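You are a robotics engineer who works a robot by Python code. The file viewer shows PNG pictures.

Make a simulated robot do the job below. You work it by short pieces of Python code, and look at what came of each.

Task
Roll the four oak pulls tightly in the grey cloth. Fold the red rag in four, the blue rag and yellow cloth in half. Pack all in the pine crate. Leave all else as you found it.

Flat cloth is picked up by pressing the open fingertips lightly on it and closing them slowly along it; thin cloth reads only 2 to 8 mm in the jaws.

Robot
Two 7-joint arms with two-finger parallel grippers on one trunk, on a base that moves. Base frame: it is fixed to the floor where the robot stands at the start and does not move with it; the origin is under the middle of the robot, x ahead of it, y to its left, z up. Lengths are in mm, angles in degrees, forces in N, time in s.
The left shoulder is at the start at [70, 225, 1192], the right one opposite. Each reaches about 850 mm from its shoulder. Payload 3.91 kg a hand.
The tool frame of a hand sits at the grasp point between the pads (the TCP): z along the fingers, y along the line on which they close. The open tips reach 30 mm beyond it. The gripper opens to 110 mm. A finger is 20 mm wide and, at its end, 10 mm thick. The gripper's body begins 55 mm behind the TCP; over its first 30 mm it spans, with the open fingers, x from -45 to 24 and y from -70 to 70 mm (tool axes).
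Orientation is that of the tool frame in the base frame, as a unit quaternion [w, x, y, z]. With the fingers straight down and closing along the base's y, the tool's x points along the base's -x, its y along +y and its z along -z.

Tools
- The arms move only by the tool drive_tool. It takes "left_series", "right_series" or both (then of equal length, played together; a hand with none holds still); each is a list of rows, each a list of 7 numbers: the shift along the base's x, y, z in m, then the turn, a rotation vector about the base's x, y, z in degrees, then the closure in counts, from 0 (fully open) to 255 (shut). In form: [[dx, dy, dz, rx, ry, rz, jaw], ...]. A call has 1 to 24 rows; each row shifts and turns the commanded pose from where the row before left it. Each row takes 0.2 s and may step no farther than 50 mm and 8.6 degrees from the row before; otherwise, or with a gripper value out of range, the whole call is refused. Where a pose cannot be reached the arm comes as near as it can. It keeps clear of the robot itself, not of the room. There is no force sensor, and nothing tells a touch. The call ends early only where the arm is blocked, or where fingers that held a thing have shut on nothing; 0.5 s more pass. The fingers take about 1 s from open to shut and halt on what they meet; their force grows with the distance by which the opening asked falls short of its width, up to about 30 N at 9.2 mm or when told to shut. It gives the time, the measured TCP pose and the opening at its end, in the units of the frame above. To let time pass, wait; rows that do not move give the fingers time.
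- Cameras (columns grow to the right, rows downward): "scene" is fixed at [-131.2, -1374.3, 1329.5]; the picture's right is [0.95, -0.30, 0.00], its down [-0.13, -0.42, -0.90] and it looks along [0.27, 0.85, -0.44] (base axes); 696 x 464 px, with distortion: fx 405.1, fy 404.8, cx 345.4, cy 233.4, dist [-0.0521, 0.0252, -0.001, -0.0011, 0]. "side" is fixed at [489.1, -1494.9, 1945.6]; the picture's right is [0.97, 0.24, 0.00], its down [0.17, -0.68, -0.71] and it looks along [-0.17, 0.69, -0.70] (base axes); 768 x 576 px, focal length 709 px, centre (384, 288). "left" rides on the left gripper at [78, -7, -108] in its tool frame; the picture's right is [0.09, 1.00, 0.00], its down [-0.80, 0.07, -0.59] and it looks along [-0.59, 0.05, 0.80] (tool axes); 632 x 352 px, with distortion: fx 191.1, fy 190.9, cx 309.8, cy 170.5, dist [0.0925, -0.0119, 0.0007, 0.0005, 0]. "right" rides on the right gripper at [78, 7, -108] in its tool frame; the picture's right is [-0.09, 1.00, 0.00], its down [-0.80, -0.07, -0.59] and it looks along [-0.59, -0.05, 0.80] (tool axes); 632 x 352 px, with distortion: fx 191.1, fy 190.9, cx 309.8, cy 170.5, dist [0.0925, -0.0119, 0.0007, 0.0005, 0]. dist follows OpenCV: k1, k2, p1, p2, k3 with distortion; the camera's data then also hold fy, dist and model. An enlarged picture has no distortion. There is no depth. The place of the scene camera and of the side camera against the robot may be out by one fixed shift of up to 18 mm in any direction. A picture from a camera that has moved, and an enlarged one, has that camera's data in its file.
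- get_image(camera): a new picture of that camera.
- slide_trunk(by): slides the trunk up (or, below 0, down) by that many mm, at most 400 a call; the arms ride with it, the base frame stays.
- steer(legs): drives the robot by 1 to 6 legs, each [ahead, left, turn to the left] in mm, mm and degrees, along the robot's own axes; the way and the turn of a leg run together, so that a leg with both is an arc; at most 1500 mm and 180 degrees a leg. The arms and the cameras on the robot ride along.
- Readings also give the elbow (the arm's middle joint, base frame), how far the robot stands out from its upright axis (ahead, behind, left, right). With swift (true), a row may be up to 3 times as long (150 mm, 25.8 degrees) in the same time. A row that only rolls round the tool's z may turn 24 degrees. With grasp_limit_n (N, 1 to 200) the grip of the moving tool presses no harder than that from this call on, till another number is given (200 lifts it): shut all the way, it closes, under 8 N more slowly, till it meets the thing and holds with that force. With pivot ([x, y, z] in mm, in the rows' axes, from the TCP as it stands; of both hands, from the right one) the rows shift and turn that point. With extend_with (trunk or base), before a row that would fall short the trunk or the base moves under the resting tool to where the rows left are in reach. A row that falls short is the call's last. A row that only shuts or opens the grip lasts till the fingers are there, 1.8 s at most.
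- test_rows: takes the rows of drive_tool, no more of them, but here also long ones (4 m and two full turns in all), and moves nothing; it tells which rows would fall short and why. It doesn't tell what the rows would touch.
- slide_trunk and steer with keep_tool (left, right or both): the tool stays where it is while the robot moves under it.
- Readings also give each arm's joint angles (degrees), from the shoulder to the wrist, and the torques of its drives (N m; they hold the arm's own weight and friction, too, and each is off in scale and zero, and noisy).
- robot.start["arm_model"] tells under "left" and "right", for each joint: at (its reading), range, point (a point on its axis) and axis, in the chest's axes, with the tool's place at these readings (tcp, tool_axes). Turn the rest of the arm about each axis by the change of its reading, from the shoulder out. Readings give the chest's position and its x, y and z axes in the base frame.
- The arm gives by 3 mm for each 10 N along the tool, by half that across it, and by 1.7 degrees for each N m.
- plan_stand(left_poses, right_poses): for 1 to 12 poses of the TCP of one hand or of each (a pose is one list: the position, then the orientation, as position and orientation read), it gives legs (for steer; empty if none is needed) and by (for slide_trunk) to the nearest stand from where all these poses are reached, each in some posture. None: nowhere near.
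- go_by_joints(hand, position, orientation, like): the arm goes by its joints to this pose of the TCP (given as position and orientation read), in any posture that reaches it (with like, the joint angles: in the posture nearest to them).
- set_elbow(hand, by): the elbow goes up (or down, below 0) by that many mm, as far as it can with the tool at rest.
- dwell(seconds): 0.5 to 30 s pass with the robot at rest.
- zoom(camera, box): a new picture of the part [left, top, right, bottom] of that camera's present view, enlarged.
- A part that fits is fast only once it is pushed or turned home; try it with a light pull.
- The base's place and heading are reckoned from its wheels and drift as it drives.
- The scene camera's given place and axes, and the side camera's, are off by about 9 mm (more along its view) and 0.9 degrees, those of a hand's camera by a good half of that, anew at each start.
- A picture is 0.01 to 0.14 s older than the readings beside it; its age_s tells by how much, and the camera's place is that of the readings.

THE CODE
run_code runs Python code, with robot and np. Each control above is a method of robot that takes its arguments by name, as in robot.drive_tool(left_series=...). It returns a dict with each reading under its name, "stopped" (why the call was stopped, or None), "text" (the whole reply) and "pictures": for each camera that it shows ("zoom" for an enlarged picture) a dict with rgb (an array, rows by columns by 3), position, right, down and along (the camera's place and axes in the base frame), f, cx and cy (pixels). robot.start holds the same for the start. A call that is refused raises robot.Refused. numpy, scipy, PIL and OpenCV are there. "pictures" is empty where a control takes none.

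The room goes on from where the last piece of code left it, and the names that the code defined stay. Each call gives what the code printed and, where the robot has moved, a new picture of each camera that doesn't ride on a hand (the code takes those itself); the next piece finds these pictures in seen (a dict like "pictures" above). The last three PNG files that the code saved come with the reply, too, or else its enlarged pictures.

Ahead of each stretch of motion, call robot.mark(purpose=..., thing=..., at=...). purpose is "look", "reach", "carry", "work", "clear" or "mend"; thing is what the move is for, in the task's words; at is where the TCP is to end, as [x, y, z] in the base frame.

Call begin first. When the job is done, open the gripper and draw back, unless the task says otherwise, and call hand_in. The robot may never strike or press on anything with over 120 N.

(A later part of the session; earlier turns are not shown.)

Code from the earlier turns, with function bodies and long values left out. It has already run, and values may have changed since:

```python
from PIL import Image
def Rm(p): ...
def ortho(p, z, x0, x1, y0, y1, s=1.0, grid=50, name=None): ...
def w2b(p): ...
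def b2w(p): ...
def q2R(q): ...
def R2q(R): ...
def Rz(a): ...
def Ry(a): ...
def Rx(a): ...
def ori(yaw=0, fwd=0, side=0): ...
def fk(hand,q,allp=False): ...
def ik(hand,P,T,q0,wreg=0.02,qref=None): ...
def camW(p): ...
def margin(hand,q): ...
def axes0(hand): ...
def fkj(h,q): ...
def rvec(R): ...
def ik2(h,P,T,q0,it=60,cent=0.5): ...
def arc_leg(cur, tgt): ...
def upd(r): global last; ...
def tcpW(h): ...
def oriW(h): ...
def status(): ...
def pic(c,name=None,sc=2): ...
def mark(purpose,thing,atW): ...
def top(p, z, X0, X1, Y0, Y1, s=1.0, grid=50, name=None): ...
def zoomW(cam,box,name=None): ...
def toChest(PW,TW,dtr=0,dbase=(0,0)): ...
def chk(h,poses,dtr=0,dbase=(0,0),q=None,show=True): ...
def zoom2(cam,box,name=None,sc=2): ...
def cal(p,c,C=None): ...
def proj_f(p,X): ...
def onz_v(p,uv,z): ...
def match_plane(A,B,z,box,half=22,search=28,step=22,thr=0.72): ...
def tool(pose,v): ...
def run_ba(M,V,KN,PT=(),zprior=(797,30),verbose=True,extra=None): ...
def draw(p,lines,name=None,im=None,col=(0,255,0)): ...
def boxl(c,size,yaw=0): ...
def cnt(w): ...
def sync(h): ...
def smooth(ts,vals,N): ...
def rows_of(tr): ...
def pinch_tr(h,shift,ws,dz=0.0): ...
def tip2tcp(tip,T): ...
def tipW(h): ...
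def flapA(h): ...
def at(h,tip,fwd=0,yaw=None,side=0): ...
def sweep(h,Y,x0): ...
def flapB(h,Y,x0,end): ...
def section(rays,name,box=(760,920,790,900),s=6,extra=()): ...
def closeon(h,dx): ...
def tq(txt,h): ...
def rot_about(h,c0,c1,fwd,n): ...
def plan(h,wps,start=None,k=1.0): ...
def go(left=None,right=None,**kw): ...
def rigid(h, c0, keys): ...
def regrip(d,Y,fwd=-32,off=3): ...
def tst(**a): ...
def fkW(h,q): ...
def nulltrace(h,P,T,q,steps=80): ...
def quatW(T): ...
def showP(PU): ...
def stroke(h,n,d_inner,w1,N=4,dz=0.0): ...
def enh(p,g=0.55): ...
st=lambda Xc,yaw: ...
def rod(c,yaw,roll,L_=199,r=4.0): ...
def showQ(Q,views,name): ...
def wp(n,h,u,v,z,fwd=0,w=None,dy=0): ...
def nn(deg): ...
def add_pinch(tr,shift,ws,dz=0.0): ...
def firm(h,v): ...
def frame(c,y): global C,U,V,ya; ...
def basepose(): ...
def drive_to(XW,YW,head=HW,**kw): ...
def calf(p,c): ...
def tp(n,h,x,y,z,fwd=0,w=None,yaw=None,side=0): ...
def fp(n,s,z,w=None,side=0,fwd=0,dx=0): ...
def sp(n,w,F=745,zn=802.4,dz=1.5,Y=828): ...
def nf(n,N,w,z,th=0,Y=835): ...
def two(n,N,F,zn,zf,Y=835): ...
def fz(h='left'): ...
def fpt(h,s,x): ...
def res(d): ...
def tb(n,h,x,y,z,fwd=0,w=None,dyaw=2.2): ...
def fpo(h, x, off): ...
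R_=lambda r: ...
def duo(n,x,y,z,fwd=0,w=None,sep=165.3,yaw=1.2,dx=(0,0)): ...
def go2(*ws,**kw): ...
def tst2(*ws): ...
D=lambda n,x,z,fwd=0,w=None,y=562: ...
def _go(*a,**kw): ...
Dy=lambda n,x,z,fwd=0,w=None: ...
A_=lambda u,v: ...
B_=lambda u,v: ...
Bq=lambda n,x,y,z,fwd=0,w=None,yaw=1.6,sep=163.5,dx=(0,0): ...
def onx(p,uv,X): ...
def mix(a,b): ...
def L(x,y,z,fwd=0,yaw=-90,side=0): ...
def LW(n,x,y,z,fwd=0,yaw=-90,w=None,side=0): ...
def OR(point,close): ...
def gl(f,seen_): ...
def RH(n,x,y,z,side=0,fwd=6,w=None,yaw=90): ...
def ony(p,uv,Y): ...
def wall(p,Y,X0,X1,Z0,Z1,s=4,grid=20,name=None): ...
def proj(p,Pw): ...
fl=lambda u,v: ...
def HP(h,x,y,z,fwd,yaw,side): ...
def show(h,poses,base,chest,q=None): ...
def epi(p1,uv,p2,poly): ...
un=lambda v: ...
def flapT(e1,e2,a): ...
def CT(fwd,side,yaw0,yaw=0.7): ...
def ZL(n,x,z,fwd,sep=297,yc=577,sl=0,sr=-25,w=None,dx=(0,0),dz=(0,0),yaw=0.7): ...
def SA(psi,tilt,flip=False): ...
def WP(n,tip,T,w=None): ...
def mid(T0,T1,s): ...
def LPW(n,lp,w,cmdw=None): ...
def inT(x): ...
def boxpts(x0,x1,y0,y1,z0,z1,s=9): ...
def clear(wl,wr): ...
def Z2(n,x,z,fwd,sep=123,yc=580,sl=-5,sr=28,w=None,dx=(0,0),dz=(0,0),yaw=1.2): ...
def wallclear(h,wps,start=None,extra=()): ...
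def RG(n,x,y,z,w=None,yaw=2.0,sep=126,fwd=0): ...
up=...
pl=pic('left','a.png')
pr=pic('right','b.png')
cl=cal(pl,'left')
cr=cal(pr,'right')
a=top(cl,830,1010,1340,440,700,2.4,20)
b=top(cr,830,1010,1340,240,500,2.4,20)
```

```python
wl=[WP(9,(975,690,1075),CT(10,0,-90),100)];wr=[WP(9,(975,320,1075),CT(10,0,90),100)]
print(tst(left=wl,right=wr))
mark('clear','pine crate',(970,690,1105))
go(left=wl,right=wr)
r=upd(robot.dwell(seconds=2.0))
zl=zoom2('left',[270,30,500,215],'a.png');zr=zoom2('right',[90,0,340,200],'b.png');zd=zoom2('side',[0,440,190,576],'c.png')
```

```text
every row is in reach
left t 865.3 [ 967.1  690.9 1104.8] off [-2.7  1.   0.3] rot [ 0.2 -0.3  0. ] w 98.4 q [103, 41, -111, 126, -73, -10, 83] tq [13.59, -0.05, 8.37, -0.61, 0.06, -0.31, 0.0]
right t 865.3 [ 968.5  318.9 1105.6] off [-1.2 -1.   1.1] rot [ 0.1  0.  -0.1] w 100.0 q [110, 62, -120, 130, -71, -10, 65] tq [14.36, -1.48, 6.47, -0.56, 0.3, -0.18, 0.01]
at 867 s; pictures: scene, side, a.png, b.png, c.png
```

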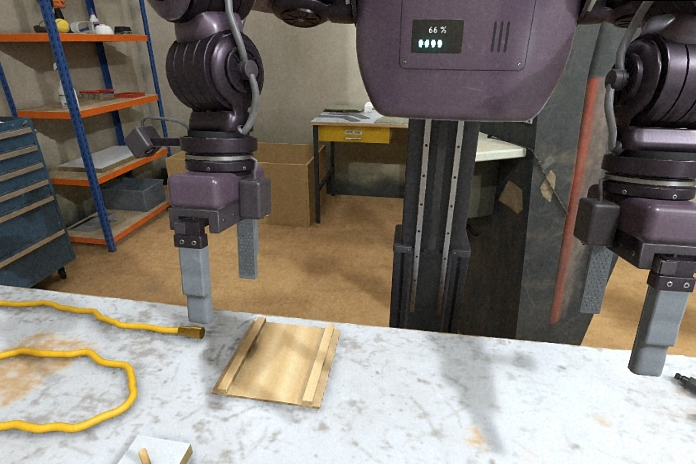

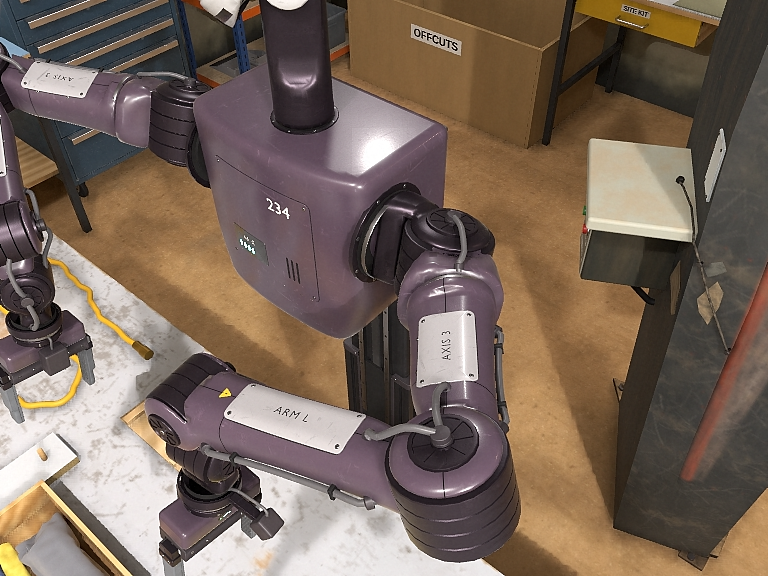

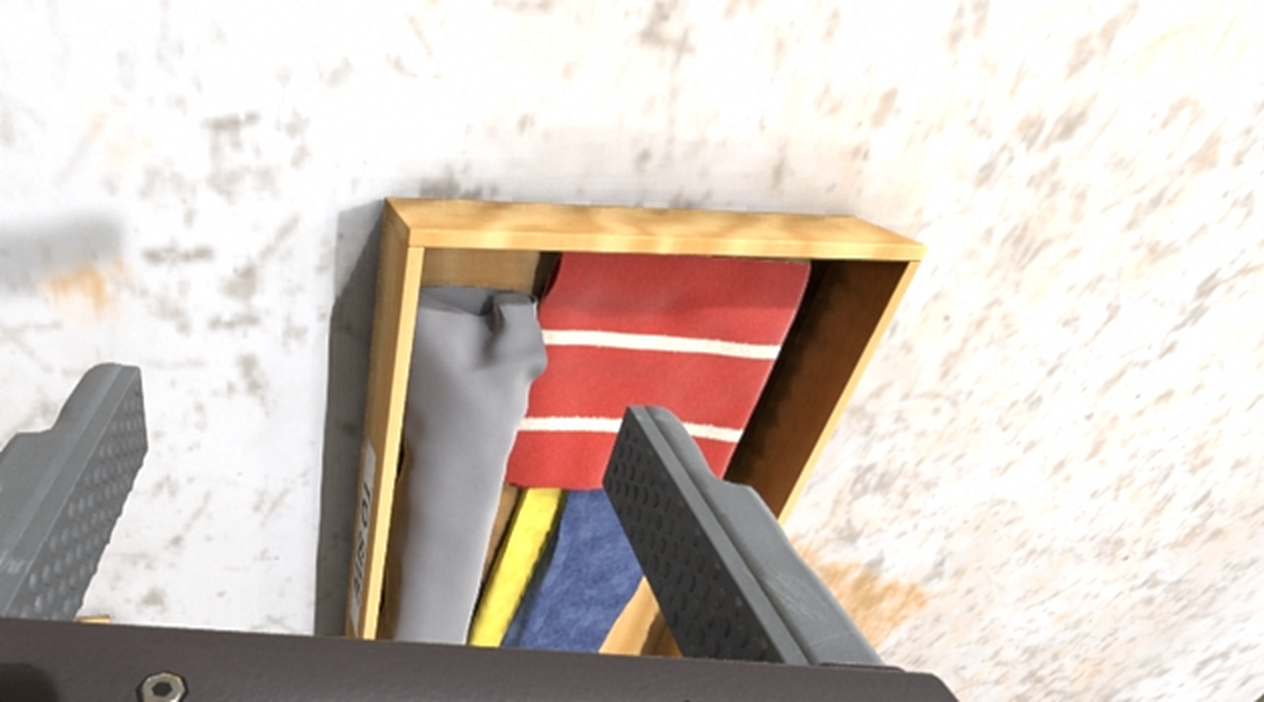

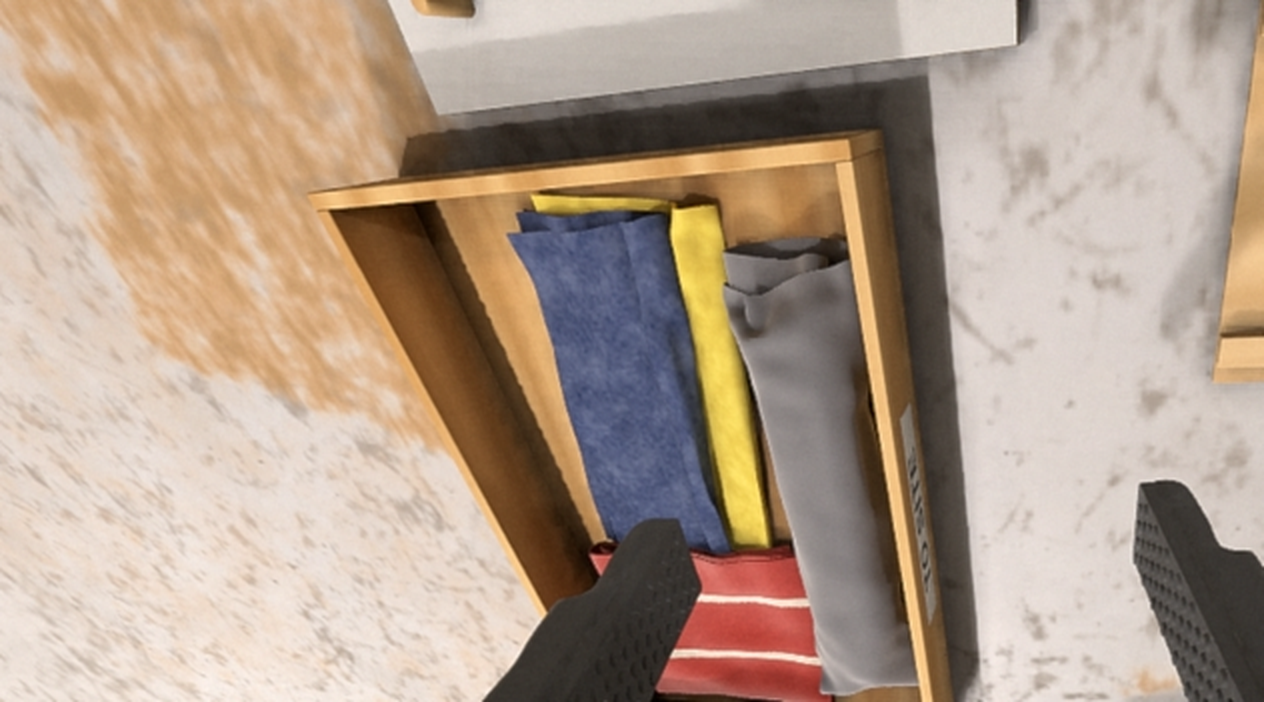

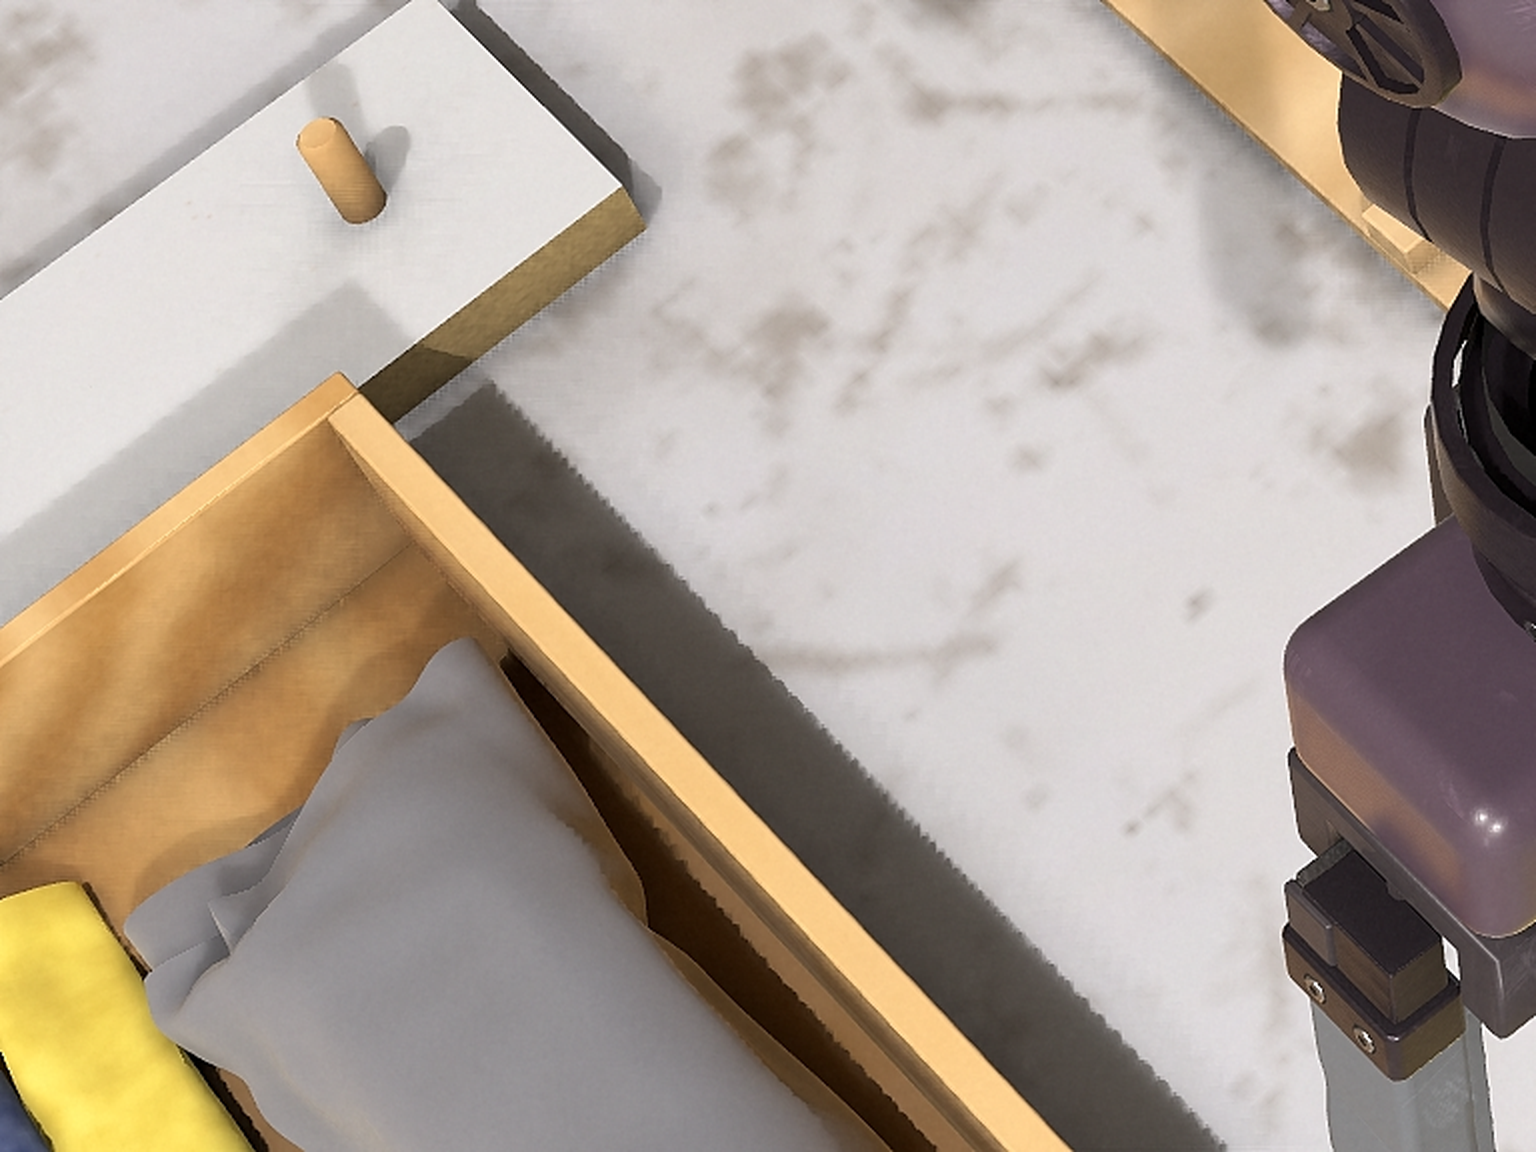

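```python
zr=zoom2('right',[175,40,275,110],'a.png')
s0=robot.start['pictures']
now={c:robot.get_image(camera=c)['pictures'][c]['rgb'] for c in('scene','side')}
Image.fromarray(np.hstack([s0['scene']['rgb'],now['scene']])).save('b.png')
Image.fromarray(np.hstack([s0['side']['rgb'],now['side']])).save('c.png')
```

```text
at 867 s; pictures: a.png, b.png, c.png
```

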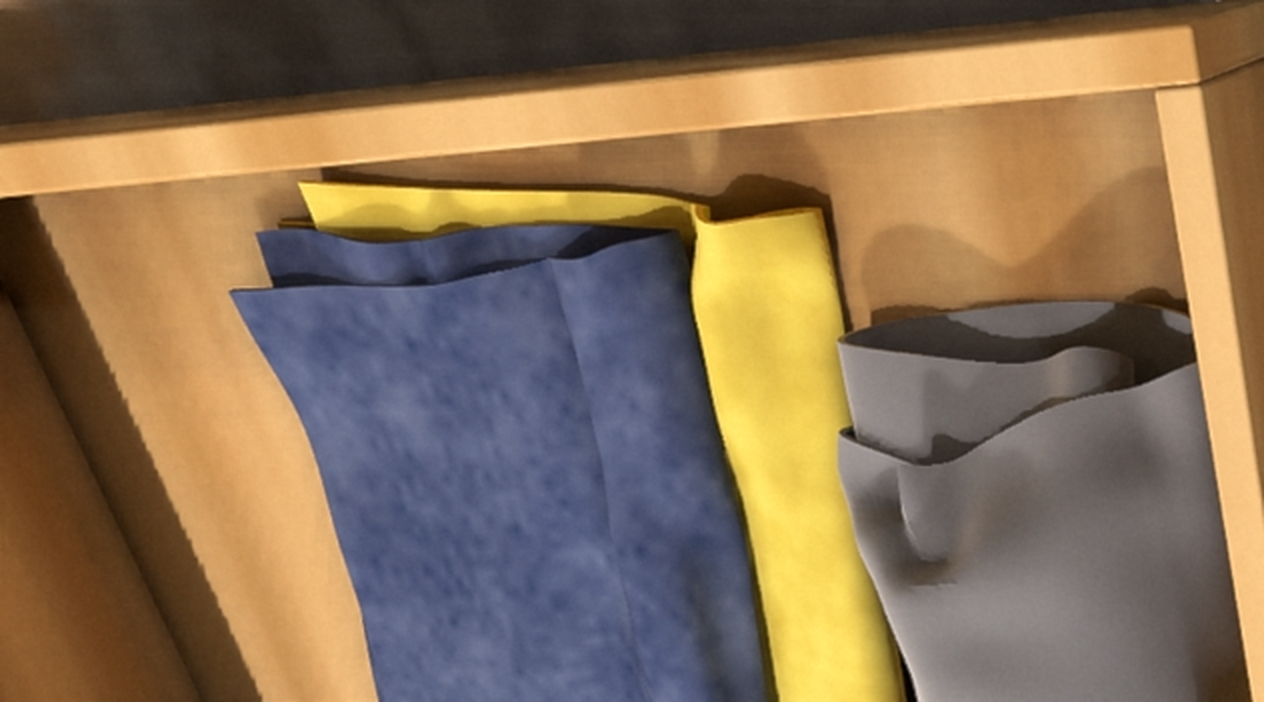

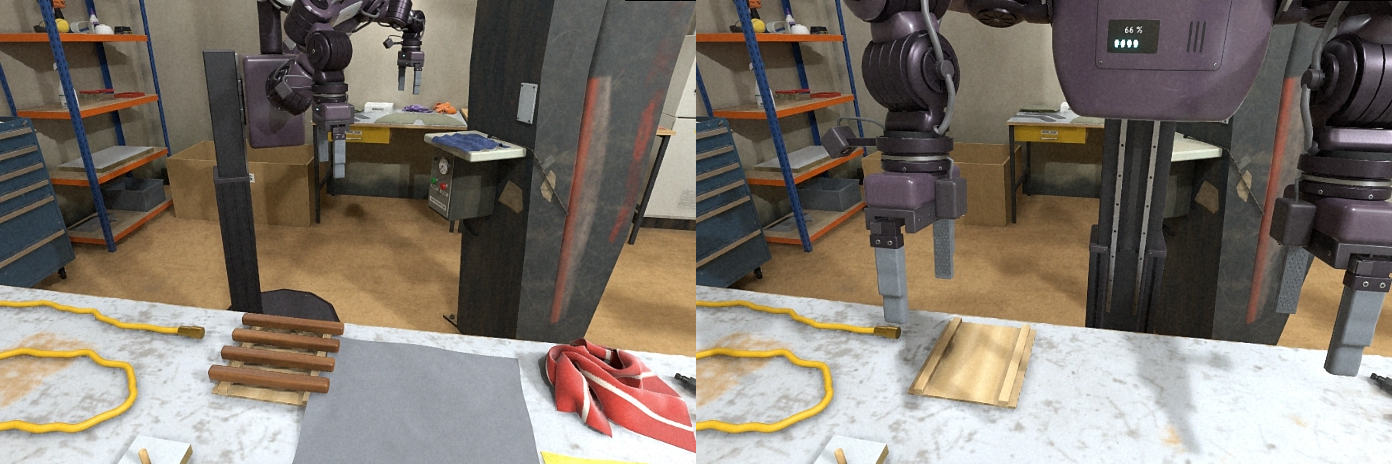

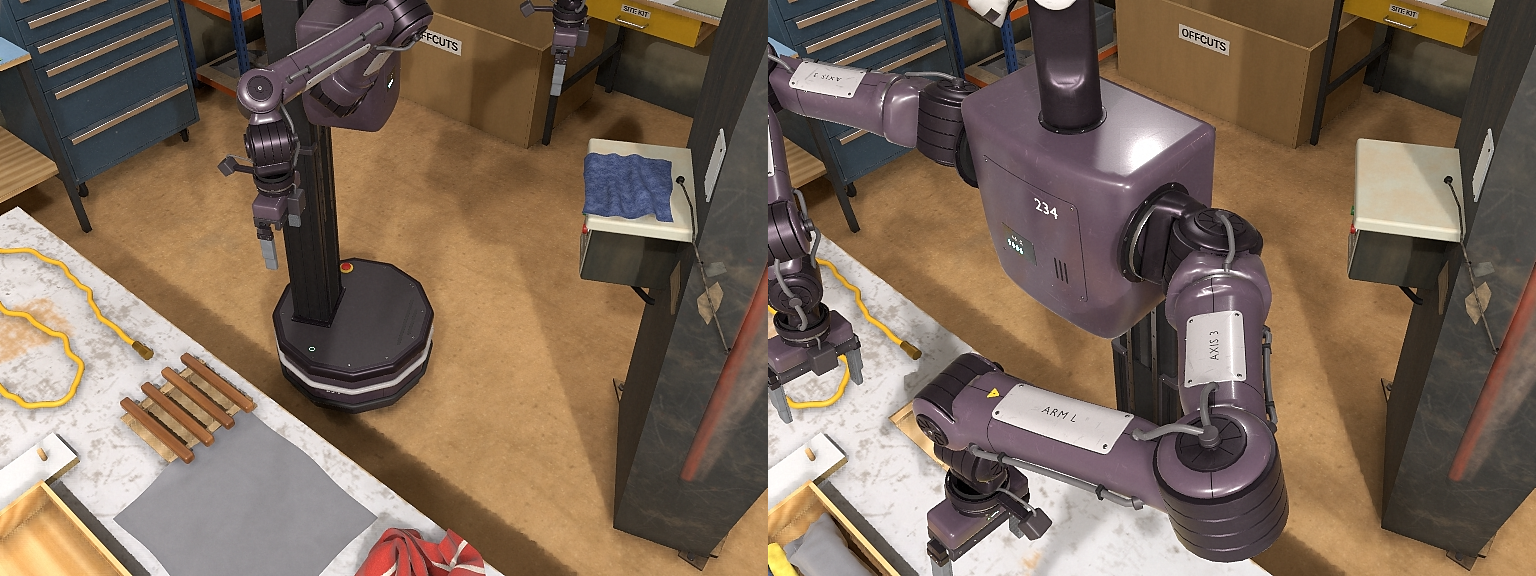

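Request:
hand_in()

```text
Handed in.
```

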